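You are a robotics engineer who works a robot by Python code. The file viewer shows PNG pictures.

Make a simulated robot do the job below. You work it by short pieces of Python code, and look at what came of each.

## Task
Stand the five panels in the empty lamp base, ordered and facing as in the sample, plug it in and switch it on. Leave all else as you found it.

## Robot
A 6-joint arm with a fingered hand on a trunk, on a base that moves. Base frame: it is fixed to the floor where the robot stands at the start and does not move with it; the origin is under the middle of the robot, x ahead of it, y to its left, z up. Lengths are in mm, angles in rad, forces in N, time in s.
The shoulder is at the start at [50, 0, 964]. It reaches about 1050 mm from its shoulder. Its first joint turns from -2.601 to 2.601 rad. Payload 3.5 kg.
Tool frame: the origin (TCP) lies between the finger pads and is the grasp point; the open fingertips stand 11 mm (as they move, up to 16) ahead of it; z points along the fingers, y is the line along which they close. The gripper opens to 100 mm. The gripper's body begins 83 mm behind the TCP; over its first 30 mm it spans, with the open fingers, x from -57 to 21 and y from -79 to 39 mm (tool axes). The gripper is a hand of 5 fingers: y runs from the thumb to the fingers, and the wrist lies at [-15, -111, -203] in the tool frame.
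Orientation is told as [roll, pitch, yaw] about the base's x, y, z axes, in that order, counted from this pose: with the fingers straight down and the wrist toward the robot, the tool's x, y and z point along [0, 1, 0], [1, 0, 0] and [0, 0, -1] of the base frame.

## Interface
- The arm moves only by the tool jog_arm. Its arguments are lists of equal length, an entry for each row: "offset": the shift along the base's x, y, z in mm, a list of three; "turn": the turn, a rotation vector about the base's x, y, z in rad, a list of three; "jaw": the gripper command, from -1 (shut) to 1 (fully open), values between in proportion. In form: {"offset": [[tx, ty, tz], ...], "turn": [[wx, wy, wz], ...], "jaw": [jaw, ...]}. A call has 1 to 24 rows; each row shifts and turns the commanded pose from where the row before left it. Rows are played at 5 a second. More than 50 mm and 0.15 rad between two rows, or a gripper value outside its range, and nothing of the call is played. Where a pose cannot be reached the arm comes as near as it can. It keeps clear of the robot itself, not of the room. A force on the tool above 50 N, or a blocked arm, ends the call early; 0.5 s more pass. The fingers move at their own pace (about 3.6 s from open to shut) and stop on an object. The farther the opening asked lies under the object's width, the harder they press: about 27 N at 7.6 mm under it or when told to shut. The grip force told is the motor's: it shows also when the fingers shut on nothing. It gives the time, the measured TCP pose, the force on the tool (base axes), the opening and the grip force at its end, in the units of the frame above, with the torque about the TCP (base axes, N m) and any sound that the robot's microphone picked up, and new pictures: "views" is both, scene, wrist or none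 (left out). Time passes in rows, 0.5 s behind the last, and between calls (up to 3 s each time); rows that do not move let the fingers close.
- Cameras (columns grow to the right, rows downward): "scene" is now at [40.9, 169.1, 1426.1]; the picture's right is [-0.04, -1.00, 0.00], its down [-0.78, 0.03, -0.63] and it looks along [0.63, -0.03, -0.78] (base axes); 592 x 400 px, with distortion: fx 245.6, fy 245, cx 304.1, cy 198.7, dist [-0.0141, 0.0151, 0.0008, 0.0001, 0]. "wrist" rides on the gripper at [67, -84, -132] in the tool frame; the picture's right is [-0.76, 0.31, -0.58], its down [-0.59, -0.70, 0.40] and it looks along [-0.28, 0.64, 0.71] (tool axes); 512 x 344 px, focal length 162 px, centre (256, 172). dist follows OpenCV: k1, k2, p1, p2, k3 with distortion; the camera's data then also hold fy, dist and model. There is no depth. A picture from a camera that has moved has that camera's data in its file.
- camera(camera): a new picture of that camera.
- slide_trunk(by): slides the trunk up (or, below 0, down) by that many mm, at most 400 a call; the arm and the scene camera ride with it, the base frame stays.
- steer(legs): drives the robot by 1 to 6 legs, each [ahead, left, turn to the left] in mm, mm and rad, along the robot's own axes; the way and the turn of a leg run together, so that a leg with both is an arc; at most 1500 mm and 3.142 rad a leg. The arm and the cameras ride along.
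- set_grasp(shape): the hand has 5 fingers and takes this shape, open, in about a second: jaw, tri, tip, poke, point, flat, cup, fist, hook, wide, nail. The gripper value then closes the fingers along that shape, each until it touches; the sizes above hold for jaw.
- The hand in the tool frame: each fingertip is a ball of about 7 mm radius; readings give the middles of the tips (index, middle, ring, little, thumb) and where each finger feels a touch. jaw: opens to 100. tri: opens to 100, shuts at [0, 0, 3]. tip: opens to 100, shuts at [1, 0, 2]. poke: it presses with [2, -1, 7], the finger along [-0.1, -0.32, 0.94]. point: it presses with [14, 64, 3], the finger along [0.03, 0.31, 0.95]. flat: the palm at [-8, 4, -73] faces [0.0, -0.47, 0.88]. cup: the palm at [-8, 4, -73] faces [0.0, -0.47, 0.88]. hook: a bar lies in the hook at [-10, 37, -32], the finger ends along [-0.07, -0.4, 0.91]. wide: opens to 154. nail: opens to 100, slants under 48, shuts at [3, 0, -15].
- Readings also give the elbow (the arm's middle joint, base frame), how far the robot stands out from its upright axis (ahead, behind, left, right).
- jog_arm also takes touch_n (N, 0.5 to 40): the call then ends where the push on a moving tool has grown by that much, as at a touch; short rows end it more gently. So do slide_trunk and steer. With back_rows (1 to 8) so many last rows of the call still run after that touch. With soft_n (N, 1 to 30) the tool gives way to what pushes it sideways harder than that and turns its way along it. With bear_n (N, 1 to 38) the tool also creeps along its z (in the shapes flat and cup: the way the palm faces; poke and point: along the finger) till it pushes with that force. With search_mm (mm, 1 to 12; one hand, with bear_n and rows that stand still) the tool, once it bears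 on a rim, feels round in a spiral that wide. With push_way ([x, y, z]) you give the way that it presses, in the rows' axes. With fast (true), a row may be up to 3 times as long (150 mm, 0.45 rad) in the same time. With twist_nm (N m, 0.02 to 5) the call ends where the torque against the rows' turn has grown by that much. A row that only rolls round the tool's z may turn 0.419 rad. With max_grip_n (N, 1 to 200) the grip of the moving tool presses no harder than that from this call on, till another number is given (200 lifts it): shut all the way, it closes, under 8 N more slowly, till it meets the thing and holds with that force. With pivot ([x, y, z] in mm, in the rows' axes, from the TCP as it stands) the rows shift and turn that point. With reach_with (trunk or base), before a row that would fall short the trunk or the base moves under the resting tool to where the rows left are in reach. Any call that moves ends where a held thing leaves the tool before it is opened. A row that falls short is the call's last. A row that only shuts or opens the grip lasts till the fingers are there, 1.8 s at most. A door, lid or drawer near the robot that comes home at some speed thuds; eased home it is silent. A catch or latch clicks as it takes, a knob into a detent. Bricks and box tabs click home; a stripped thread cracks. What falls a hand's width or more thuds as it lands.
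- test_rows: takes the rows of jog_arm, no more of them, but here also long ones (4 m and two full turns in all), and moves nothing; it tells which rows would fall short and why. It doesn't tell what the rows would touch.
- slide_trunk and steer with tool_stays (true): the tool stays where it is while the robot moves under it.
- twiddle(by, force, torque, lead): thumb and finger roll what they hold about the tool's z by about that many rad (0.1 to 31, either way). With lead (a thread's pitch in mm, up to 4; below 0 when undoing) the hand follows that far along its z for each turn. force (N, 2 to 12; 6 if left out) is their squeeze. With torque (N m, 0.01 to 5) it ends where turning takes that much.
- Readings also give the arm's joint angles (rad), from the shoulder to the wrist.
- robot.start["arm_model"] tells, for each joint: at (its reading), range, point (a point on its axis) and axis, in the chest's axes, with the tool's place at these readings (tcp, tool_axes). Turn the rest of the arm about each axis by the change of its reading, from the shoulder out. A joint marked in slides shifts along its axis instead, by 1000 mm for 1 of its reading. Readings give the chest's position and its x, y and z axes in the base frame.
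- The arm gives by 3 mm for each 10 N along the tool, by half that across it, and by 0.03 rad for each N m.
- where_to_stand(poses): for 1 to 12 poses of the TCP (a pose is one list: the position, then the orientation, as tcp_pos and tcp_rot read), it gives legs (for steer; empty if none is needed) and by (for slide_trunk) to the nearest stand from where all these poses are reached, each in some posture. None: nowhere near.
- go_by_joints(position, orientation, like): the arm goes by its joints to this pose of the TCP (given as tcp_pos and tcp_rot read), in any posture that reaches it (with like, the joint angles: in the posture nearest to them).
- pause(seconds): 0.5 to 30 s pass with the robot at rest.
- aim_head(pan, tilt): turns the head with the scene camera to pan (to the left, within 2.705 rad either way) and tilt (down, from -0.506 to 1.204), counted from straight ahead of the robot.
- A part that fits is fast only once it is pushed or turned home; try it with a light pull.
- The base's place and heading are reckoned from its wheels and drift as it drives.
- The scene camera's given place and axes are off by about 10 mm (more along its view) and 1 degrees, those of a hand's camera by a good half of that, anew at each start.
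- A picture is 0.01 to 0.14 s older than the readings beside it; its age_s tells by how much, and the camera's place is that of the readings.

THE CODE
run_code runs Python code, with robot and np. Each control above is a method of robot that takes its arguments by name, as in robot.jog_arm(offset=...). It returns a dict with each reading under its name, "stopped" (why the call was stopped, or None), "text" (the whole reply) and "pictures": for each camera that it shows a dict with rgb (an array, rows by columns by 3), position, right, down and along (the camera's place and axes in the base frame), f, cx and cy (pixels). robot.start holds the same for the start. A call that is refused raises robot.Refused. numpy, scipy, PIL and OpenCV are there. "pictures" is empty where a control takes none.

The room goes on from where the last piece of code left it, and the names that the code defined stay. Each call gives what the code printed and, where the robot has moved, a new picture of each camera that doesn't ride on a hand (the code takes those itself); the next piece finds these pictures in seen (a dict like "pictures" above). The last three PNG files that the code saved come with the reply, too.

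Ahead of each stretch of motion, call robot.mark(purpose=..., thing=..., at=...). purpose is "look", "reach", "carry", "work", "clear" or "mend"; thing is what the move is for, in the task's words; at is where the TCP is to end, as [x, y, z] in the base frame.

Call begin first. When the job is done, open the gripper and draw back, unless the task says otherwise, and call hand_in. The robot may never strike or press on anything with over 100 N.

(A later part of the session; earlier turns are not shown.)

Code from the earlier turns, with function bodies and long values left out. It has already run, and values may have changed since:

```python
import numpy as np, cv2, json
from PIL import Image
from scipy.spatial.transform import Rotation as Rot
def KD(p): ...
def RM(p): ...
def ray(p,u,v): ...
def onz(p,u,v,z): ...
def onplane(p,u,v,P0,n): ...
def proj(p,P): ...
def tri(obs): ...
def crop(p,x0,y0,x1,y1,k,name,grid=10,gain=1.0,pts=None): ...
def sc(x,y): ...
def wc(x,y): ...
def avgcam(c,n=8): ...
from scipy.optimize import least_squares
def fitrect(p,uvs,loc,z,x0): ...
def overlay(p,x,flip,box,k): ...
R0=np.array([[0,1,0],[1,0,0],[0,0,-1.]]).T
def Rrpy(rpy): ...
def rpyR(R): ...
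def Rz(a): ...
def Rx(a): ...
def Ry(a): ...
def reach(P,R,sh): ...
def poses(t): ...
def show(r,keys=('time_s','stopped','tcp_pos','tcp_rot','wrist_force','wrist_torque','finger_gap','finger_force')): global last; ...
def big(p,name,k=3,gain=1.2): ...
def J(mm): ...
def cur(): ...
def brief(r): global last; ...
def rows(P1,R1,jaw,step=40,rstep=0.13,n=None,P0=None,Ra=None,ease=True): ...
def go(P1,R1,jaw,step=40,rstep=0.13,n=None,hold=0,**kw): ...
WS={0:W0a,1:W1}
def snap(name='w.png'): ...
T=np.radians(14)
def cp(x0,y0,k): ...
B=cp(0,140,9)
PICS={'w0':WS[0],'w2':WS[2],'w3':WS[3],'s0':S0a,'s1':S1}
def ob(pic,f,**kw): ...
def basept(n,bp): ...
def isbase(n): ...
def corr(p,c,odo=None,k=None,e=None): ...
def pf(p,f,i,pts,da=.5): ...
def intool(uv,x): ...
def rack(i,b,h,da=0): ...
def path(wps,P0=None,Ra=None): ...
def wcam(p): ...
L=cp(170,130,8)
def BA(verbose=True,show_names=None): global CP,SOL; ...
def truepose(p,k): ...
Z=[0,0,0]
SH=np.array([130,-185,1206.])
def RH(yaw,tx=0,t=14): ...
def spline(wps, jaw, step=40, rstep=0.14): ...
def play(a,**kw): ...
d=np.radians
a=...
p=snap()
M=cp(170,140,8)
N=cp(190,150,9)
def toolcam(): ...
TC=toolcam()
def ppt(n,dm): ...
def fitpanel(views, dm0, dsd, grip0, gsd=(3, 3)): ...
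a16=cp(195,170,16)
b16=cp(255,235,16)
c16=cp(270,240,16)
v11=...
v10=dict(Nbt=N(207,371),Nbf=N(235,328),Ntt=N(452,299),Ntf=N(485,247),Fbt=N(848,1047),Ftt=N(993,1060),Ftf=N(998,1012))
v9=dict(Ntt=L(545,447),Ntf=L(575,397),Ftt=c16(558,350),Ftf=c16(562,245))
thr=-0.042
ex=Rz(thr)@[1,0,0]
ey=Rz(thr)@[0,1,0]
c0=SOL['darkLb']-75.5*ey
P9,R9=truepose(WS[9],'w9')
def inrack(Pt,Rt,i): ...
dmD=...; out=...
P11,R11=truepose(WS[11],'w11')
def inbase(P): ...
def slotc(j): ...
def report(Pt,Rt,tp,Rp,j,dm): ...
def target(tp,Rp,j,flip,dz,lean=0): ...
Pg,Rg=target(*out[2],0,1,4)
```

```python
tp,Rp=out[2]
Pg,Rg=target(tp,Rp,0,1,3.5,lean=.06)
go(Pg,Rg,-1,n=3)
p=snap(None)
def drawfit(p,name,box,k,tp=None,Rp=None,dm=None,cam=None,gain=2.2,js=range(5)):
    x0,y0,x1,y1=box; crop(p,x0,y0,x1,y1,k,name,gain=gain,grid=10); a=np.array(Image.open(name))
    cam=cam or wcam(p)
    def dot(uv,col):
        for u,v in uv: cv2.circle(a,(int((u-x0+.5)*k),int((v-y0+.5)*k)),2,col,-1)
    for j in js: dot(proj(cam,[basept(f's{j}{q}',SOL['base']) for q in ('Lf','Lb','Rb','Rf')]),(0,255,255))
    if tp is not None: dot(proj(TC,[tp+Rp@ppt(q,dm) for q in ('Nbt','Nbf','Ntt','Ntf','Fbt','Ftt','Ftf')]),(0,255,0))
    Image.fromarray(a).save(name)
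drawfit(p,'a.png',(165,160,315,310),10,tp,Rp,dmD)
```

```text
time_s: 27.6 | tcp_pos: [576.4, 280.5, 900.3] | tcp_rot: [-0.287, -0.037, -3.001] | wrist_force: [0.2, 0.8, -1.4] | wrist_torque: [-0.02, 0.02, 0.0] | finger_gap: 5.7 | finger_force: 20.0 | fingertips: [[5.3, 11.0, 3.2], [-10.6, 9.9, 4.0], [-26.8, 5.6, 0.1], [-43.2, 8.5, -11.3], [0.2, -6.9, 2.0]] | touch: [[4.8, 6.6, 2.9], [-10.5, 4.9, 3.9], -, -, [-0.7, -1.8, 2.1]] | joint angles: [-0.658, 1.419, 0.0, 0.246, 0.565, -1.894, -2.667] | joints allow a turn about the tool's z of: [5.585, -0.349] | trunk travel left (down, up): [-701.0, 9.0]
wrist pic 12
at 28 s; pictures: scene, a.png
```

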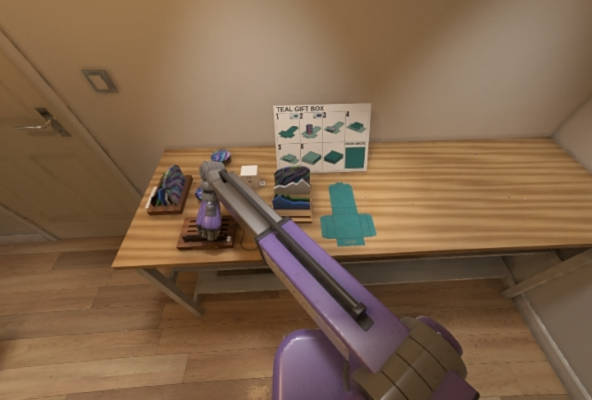

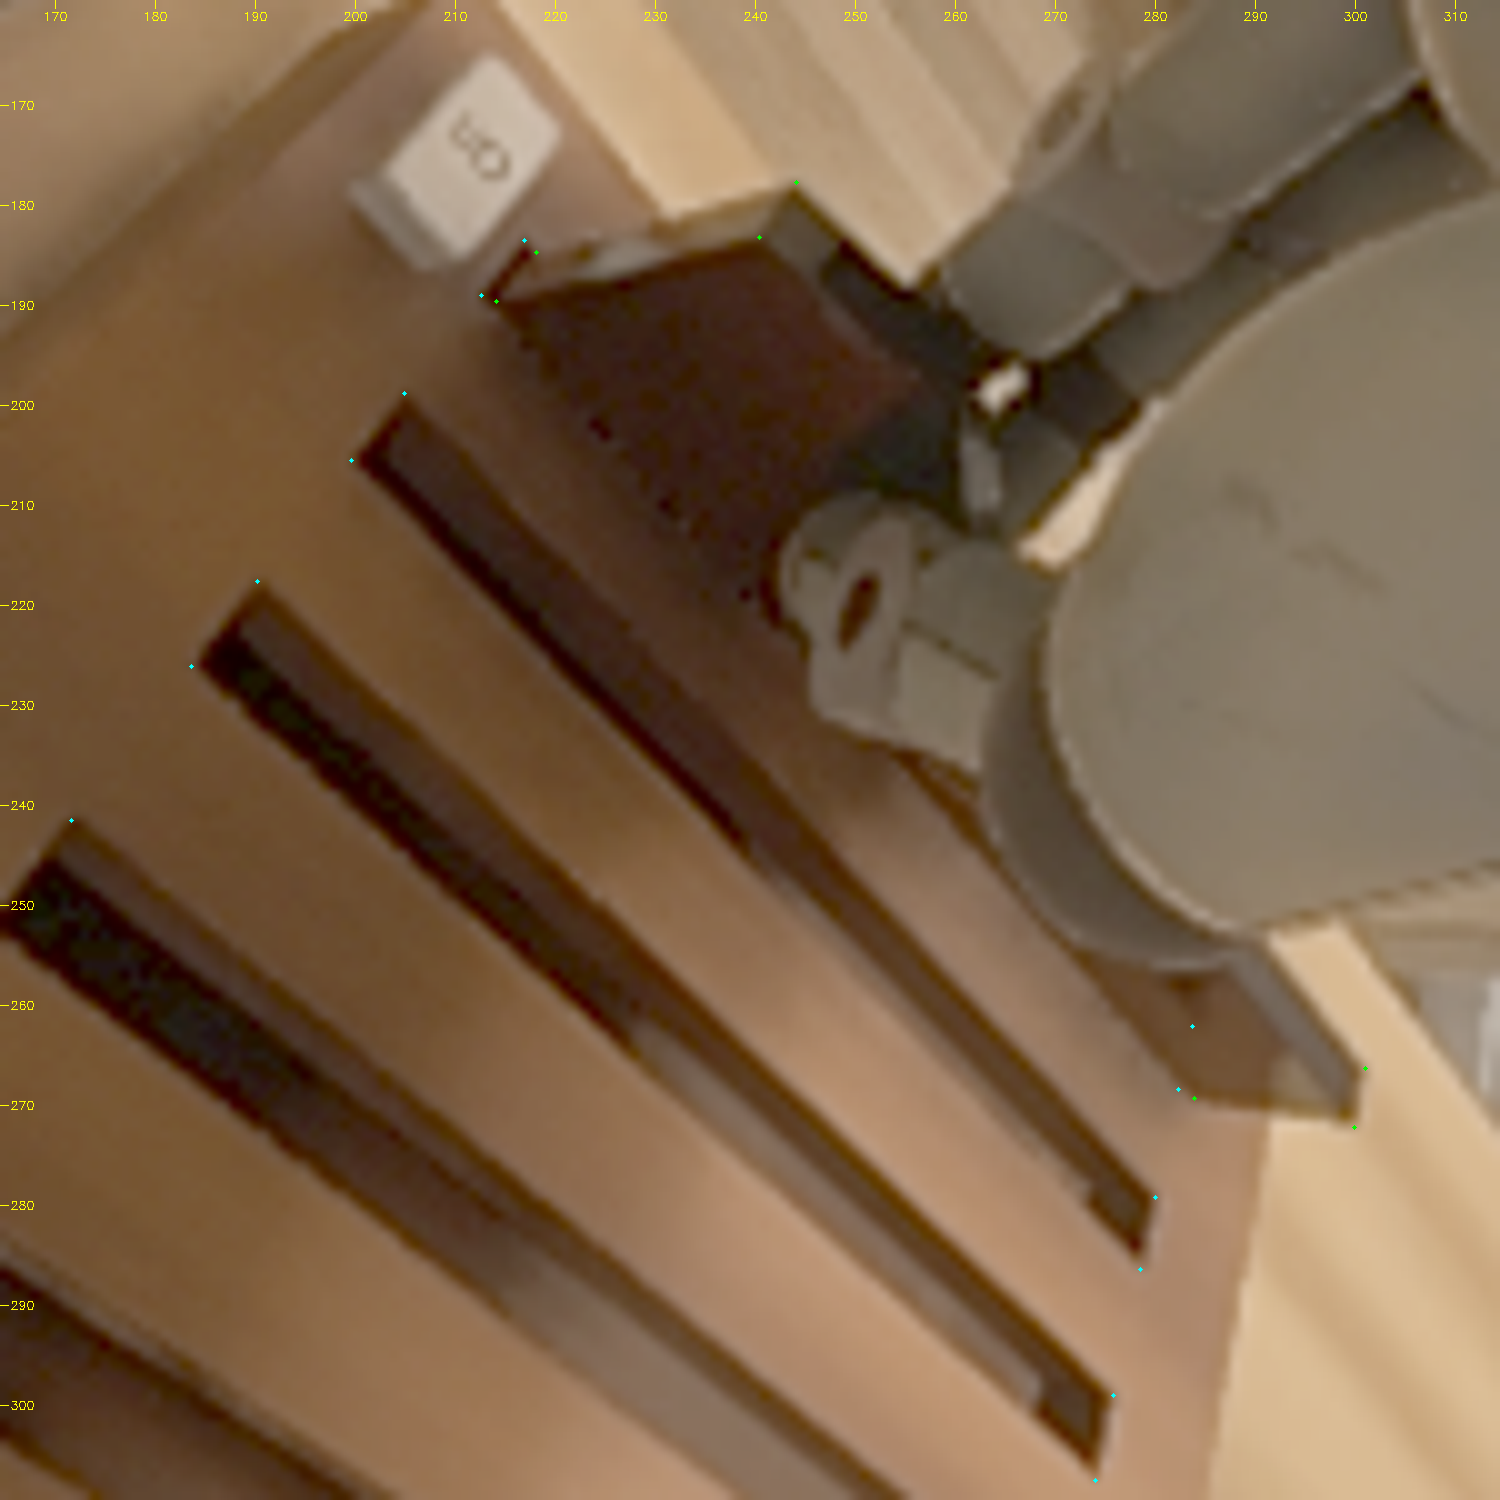

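```python
def refine(p,f,pts):
    Pt,Rt=np.array(p['r']['tcp_pos']),Rrpy(p['r']['tcp_rot'])
    X=np.array([basept(n,SOL['base']) if isbase(n) else SOL[n] for n in pts]); uv=np.array([f(*q) for q in pts.values()])
    def pose(e): return Pt+e[:3],Rot.from_rotvec(e[3:]).as_matrix()@Rt
    def g(e):
        P,R=pose(e); return np.r_[(proj(TC,(X-P)@R)-uv).ravel()/.35,e[:3]/.8,e[3:]/.003]
    r=least_squares(g,np.zeros(6),x_scale='jac'); print('refine',r.x,'rms px',(r.fun[:-6].std()*.35).round(2)); return pose(r.x)
V=cp(165,160,10)
P,R=refine(WS[12],V,dict(s0Rb=(484,295),s0Rf=(526,243),s1Rf=(406,395),s1Rb=(353,460),s2Rf=(259,581),s2Rb=(193,664),s3Rf=(73,818),s1Lf=(1155,1196),s1Lb=(1141,1265),s2Lf=(1113,1392),s2Lb=(1096,1473)))
report(P,R,tp,Rp,0,dmD); print(Pg,rpyR(Rg))
```

```text
refine [ 1.089 -0.726  0.226 -0.    -0.001 -0.001] rms px 0.15
  end 1 [  2.108 -75.219   3.415]
  end -1 [ 2.338 74.475  3.626]
  up [ 0.06  -0.001  0.998]
[575.327 280.153 900.561] [-0.285 -0.037 -3.001]
at 28 s; pictures: none, as the robot has not moved
```

```python
r=robot.jog_arm(offset=[[-2.4,.4,-1]]+[[0,0,-1.5]]*5,turn=[Z]*6,jaw=[-1]*6,touch_n=3.5); brief(r)
p=snap(None); drawfit(p,'a.png',(165,160,315,310),10,tp,Rp,dmD); report(*cur(),tp,Rp,0,dmD)
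```

```text
time_s: 29.1 | tcp_pos: [573.9, 279.6, 892.2] | tcp_rot: [-0.287, -0.037, -3.003] | wrist_force: [-1.1, -0.5, -0.4] | wrist_torque: [-0.04, -0.04, -0.02] | finger_gap: 5.0 | finger_force: 20.2 | fingertips: [[5.3, 11.0, 3.2], [-10.6, 9.9, 4.0], [-26.8, 5.6, 0.1], [-43.2, 8.5, -11.3], [0.2, -6.9, 2.0]] | touch: [[5.2, 6.8, 3.0], [-9.9, 4.7, 4.2], -, -, [-1.3, -1.9, 2.3]] | joint angles: [-0.66, 1.408, 0.0, 0.246, 0.564, -1.881, -2.672] | joints allow a turn about the tool's z of: [5.585, -0.349] | trunk travel left (down, up): [-701.0, 9.0]
wrist pic 13
  end 1 [ -1.534 -75.32   -4.923]
  end -1 [-1.191 74.373 -4.648]
  up [ 0.061 -0.002  0.998]
at 29 s; pictures: scene, a.png
```

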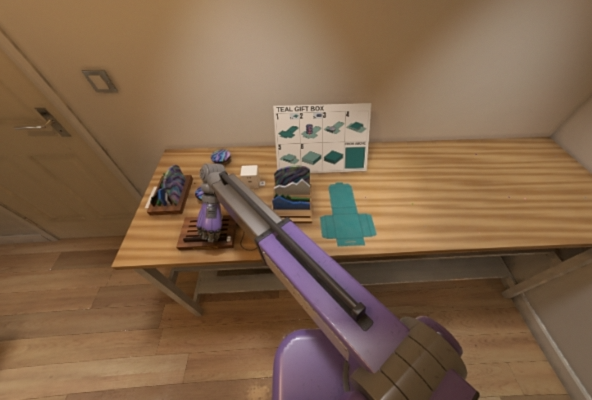

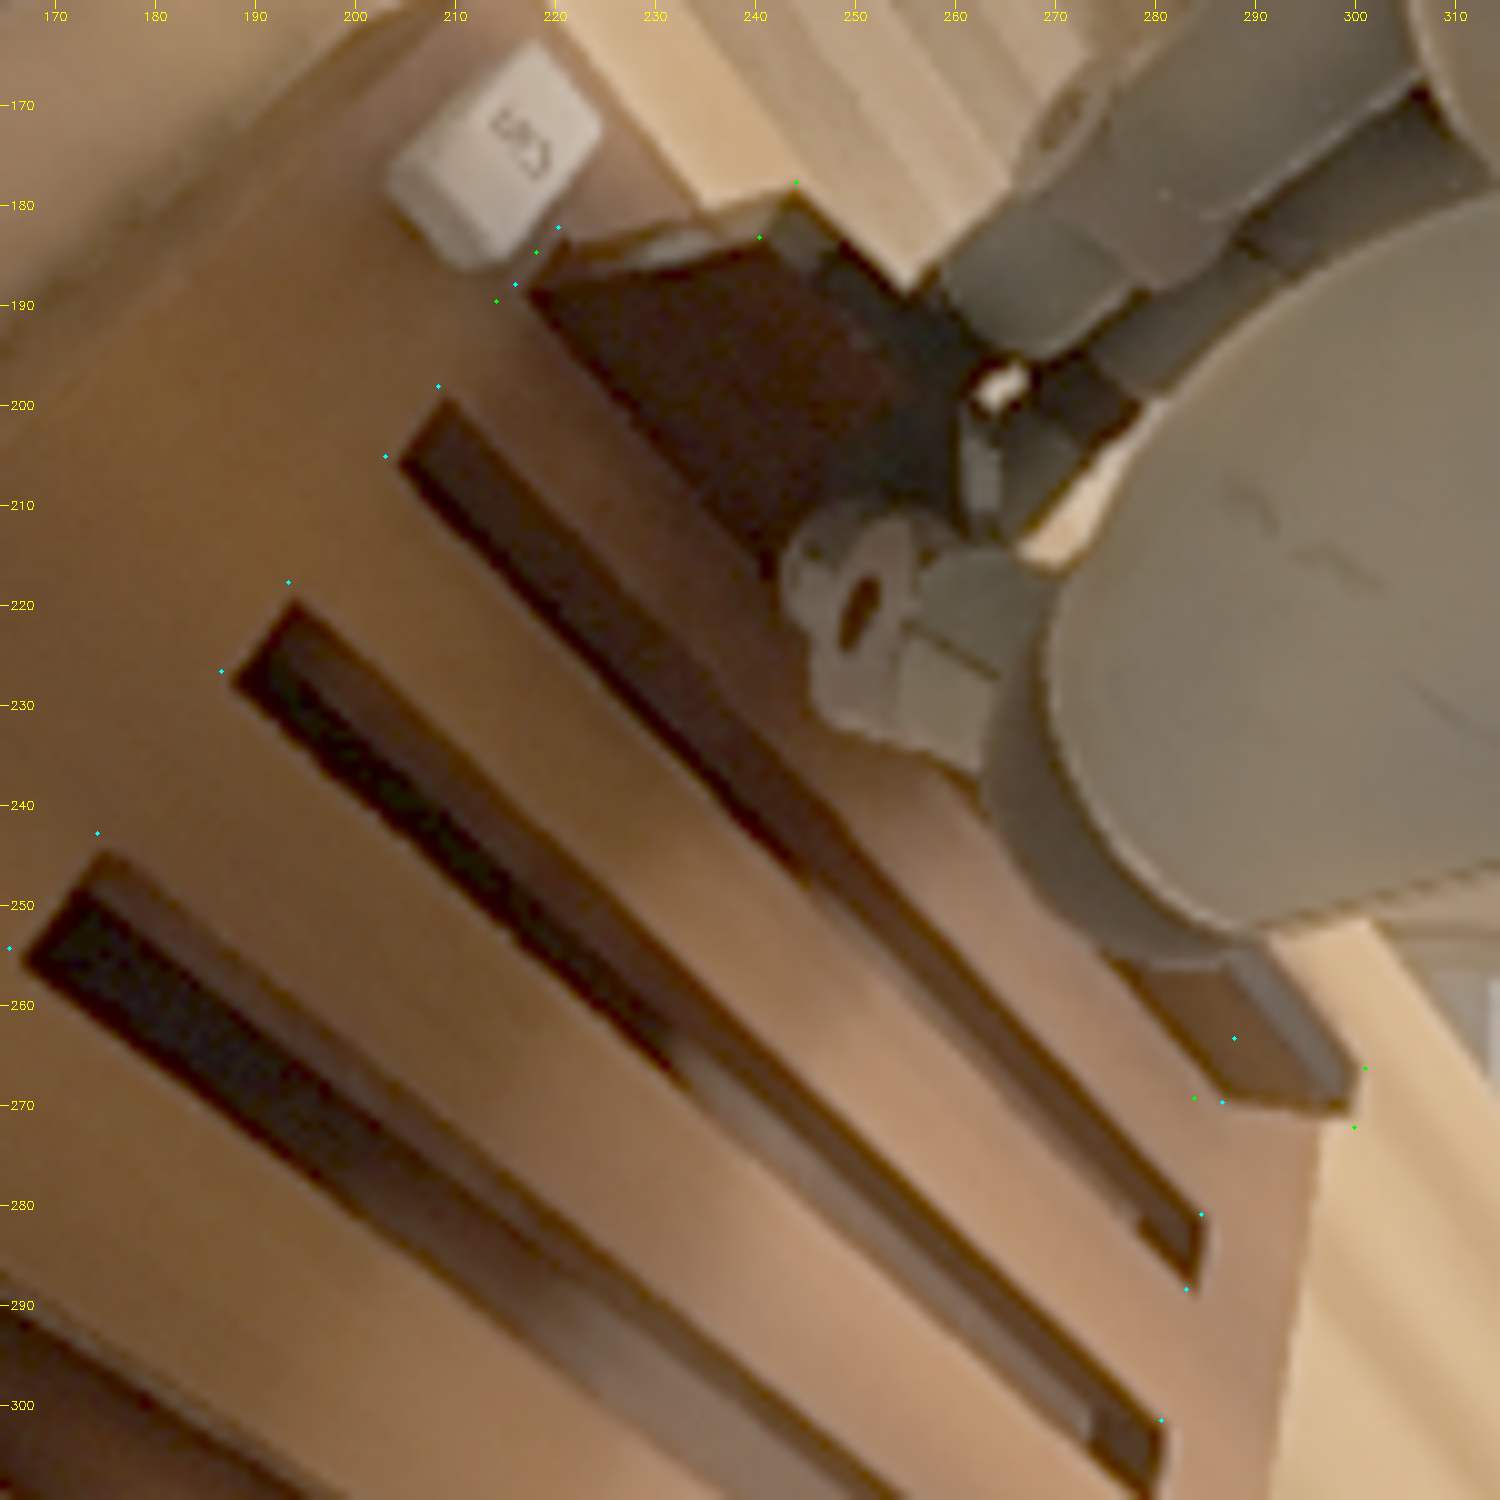

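```python
r=robot.jog_arm(offset=[[-.5,0,-2]]*3+[[0,0,-1.5]]*4,turn=[[0,-.015,0]]*3+[Z]*4,jaw=[-1]*7,touch_n=6); brief(r)
p=snap(None); drawfit(p,'a.png',(185,160,315,290),8,tp,Rp,dmD); report(*cur(),tp,Rp,0,dmD)
```

```text
time_s: 31.0 | tcp_pos: [572.0, 280.0, 886.4] | tcp_rot: [-0.278, 0.007, -3.003] | wrist_force: [-1.0, -0.1, 1.9] | wrist_torque: [-0.07, -0.02, -0.05] | finger_gap: 1.9 | finger_force: 20.5 | fingertips: [[7.4, 10.4, 3.4], [-14.6, 8.2, 2.5], [-26.8, 5.6, 0.1], [-43.2, 8.5, -11.3], [-1.8, -7.4, 1.6]] | touch: [[6.6, 5.6, 2.5], [-13.1, 4.3, 2.6], -, -, [-0.2, -3.4, 3.4]] | joint angles: [-0.668, 1.405, 0.0, 0.239, 0.536, -1.845, -2.677] | joints allow a turn about the tool's z of: [2.618, -0.349] | trunk travel left (down, up): [-701.0, 9.0] | stopped in row 7: the force on the tool changed by as much as was asked; the commanded pose now lies on the row's line, as far along as the tool got
wrist pic 14
  end 1 [ -2.255 -74.982 -10.752]
  end -1 [ -1.932  74.711 -10.996]
  up [0.016 0.002 1.   ]
at 31 s; pictures: scene, a.png
```

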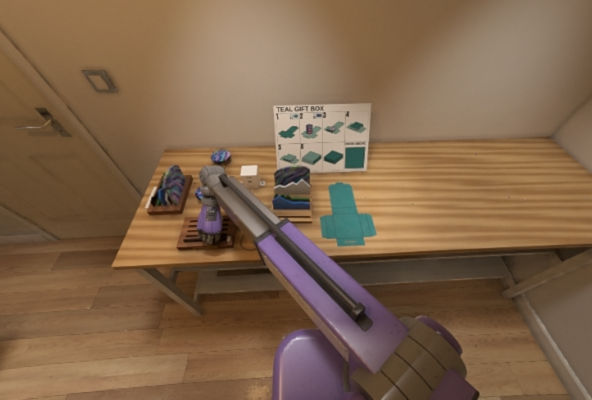

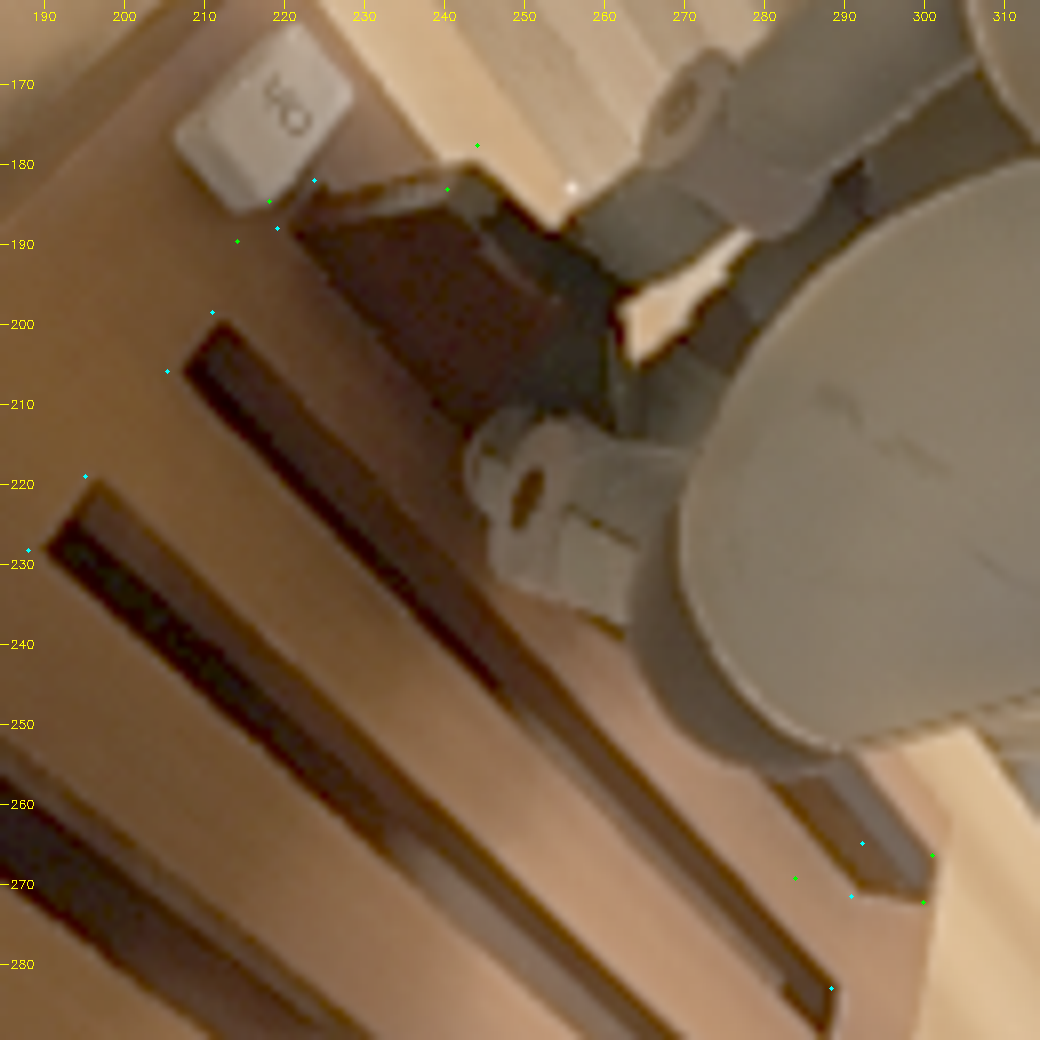

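```python
robot.mark(purpose='clear',thing='dark panel',at=[573,280,915])
r=robot.jog_arm(offset=[Z,Z,[0,0,8],[0,0,18]],turn=[Z]*4,jaw=[J(24)]*4); brief(r)
p=snap(None); drawfit(p,'b.png',(175,160,315,300),7)
assert not r['stopped']
robot.mark(purpose='reach',thing='white panel',at=[787,-3,913])
t2=d(17)
a,Q=spline([[598,272,960,-T,0,d(130)],[640,215,985,-T,0,d(62)],[700,100,990,-t2,-.08,d(14)],[775,-3,965,-t2,-.12,thr]],J(24),step=45,rstep=.147)
play(a)
p=snap(); crop(p,170,110,340,290,8,'a.png',gain=1.5)
```

```text
time_s: 33.2 | tcp_pos: [571.8, 280.0, 910.6] | tcp_rot: [-0.28, 0.008, -3.003] | wrist_force: [0.7, 0.3, -0.2] | wrist_torque: [0.0, -0.01, 0.0] | finger_gap: 21.8 | finger_force: 0.1 | fingertips: [[5.4, 19.3, 4.5], [-11.6, 18.9, 4.3], [-27.7, 20.3, -0.1], [-43.2, 21.9, -11.3], [-0.9, -19.9, 3.4]] | joint angles: [-0.668, 1.44, 0.0, 0.234, 0.539, -1.874, -2.66] | joints allow a turn about the tool's z of: [5.411, -0.349] | trunk travel left (down, up): [-701.0, 9.0]
wrist pic 15
rows 25 L 523.0 715.0 bend 107.2
time_s: 36.3 | tcp_pos: [623.7, 241.1, 981.4] | tcp_rot: [-0.241, 0.0, 1.473] | wrist_force: [0.5, -0.2, 0.1] | wrist_torque: [-0.01, -0.04, 0.0] | finger_gap: 21.8 | finger_force: 0.1 | fingertips: [[5.4, 19.3, 4.5], [-11.6, 18.9, 4.3], [-27.7, 20.3, -0.1], [-43.2, 21.9, -11.3], [-0.9, -19.9, 3.4]] | joint angles: [-0.618, 1.525, 0.0, 0.072, 0.417, -0.96, -1.079] | joints allow a turn about the tool's z of: [3.491, -2.094] | trunk travel left (down, up): [-701.0, 9.0]
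time_s: 39.2 | tcp_pos: [774.4, -0.7, 964.8] | tcp_rot: [-0.295, -0.121, -0.042] | wrist_force: [-0.2, -0.2, 0.0] | wrist_torque: [0.01, -0.04, 0.01] | finger_gap: 21.8 | finger_force: 0.1 | fingertips: [[5.4, 19.3, 4.5], [-11.6, 18.9, 4.3], [-27.7, 20.3, -0.1], [-43.2, 21.9, -11.3], [-0.9, -19.9, 3.4]] | joint angles: [-0.428, 1.47, 0.0, 0.086, -0.688, -0.956, 0.644] | joints allow a turn about the tool's z of: [1.745, -2.793] | trunk travel left (down, up): [-701.0, 9.0]
wrist pic 16
at 39 s; pictures: scene, b.png, w.png, a.png
```

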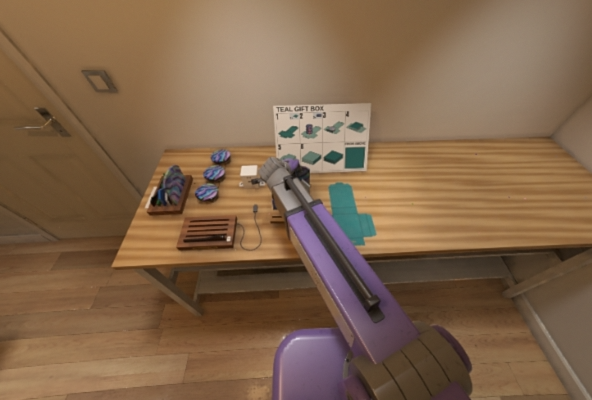

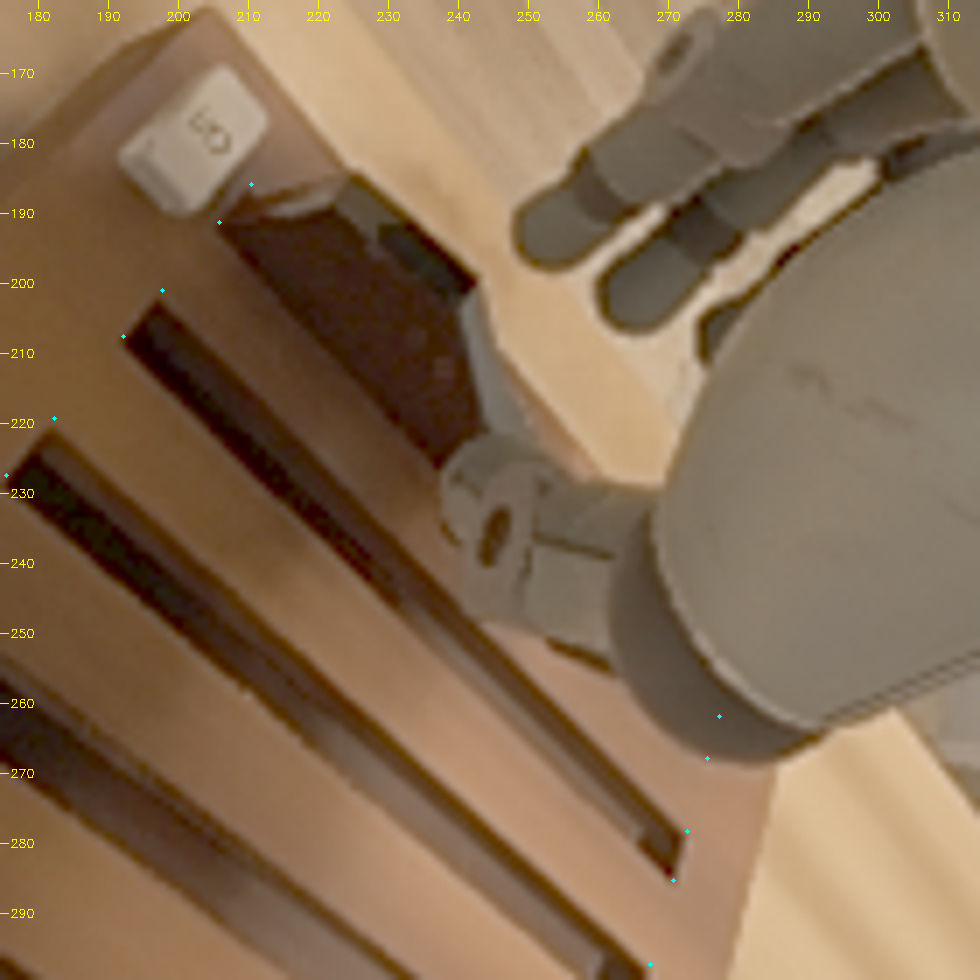

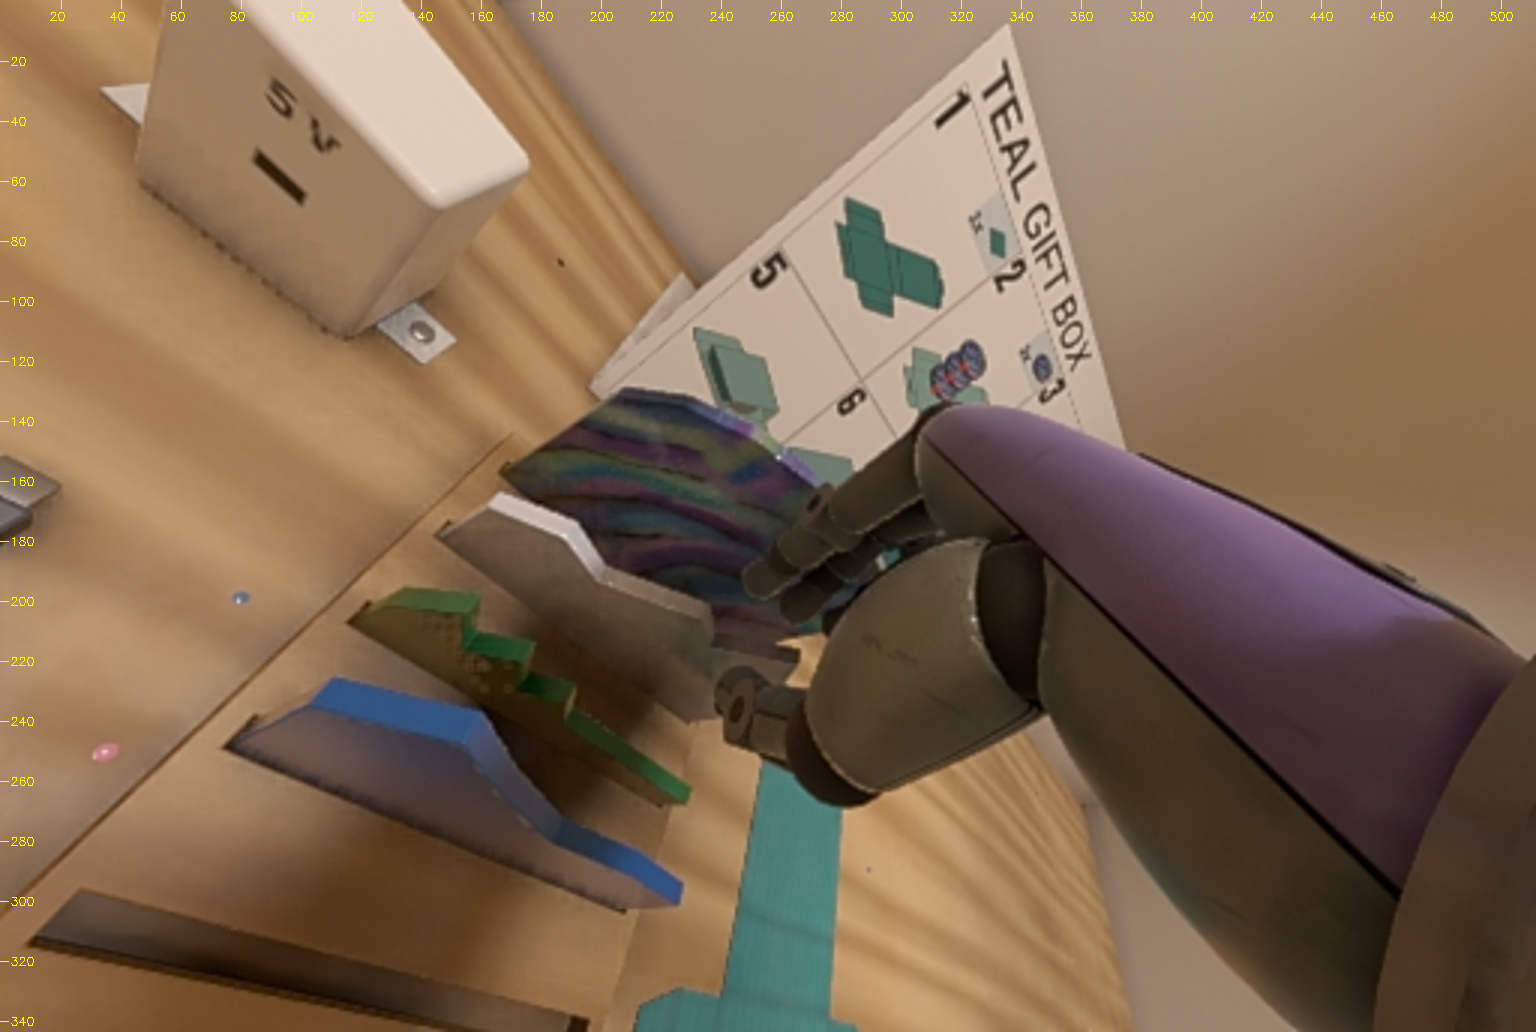

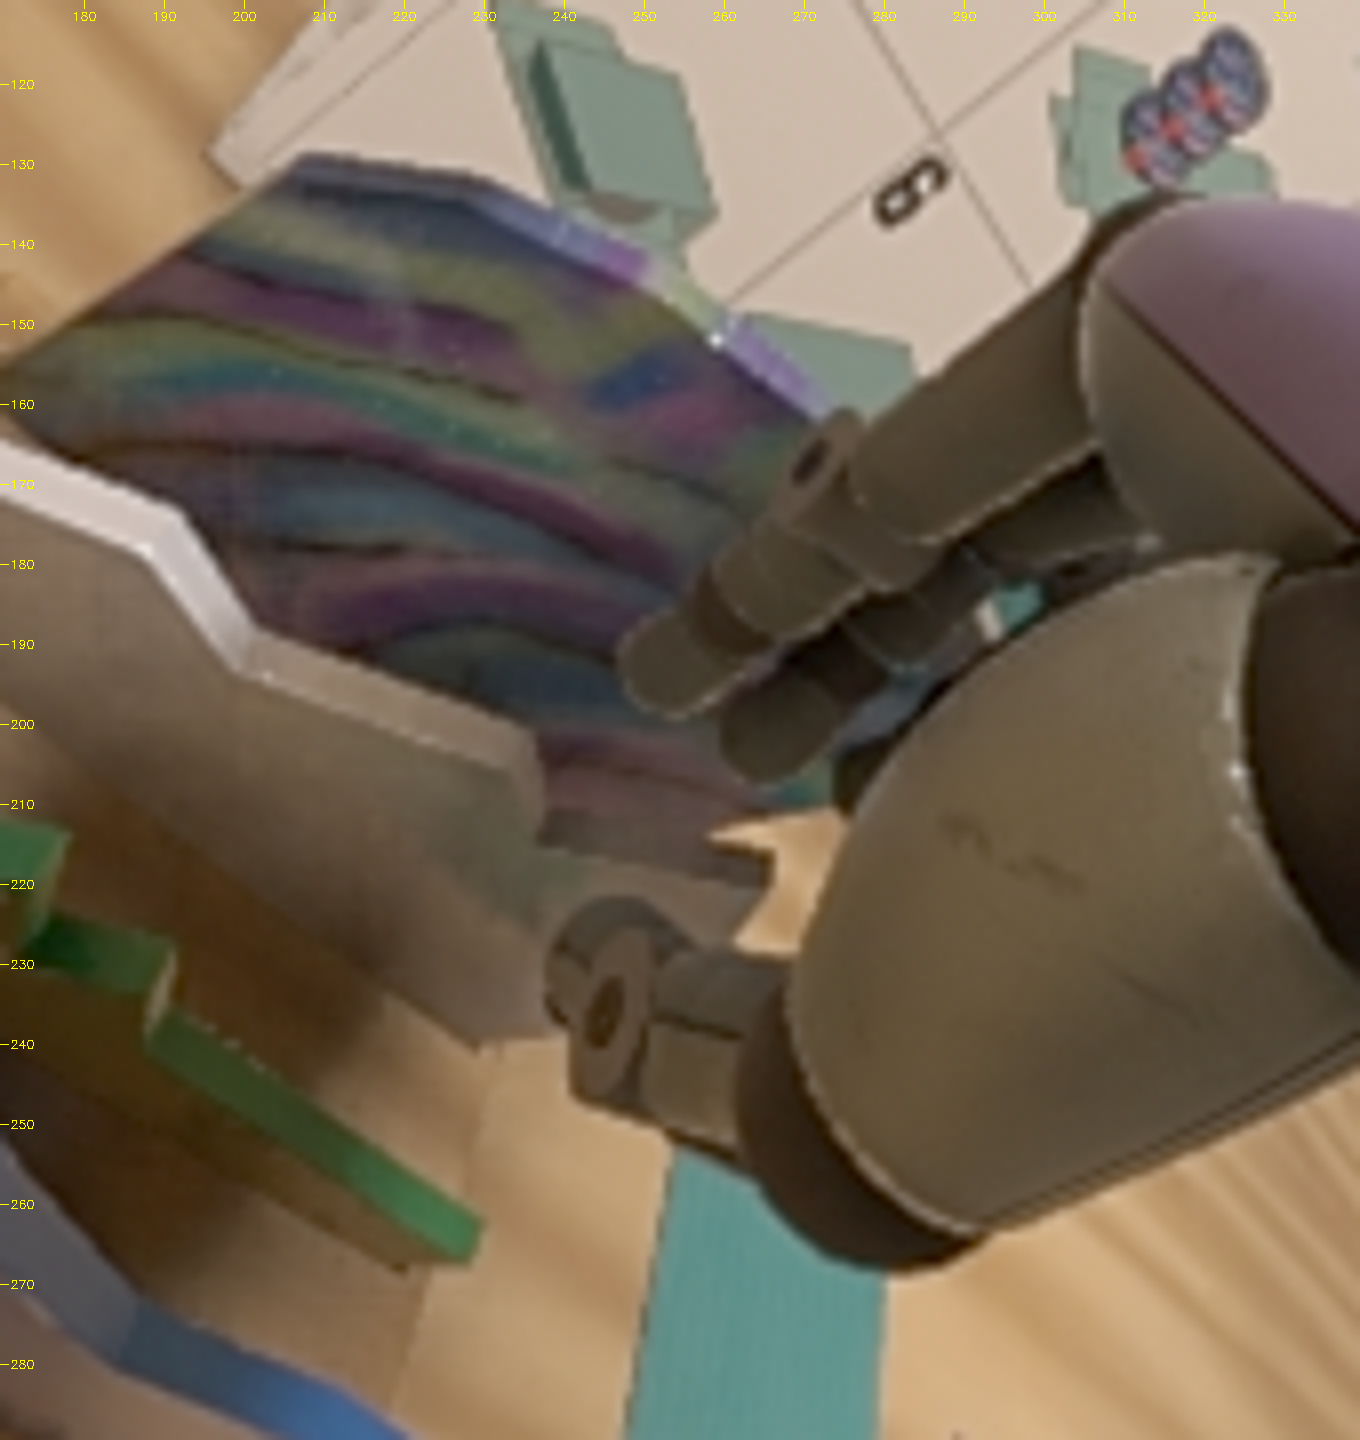

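```python
crop(WS[16],65,120,275,315,8,'a.png',gain=1.6)
crop(WS[16],25,0,185,130,9,'b.png',gain=1.2)
crop(WS[4],225,85,335,145,10,'c.png',gain=1.5)
```

```text
at 39 s; pictures: a.png, b.png, c.png
```

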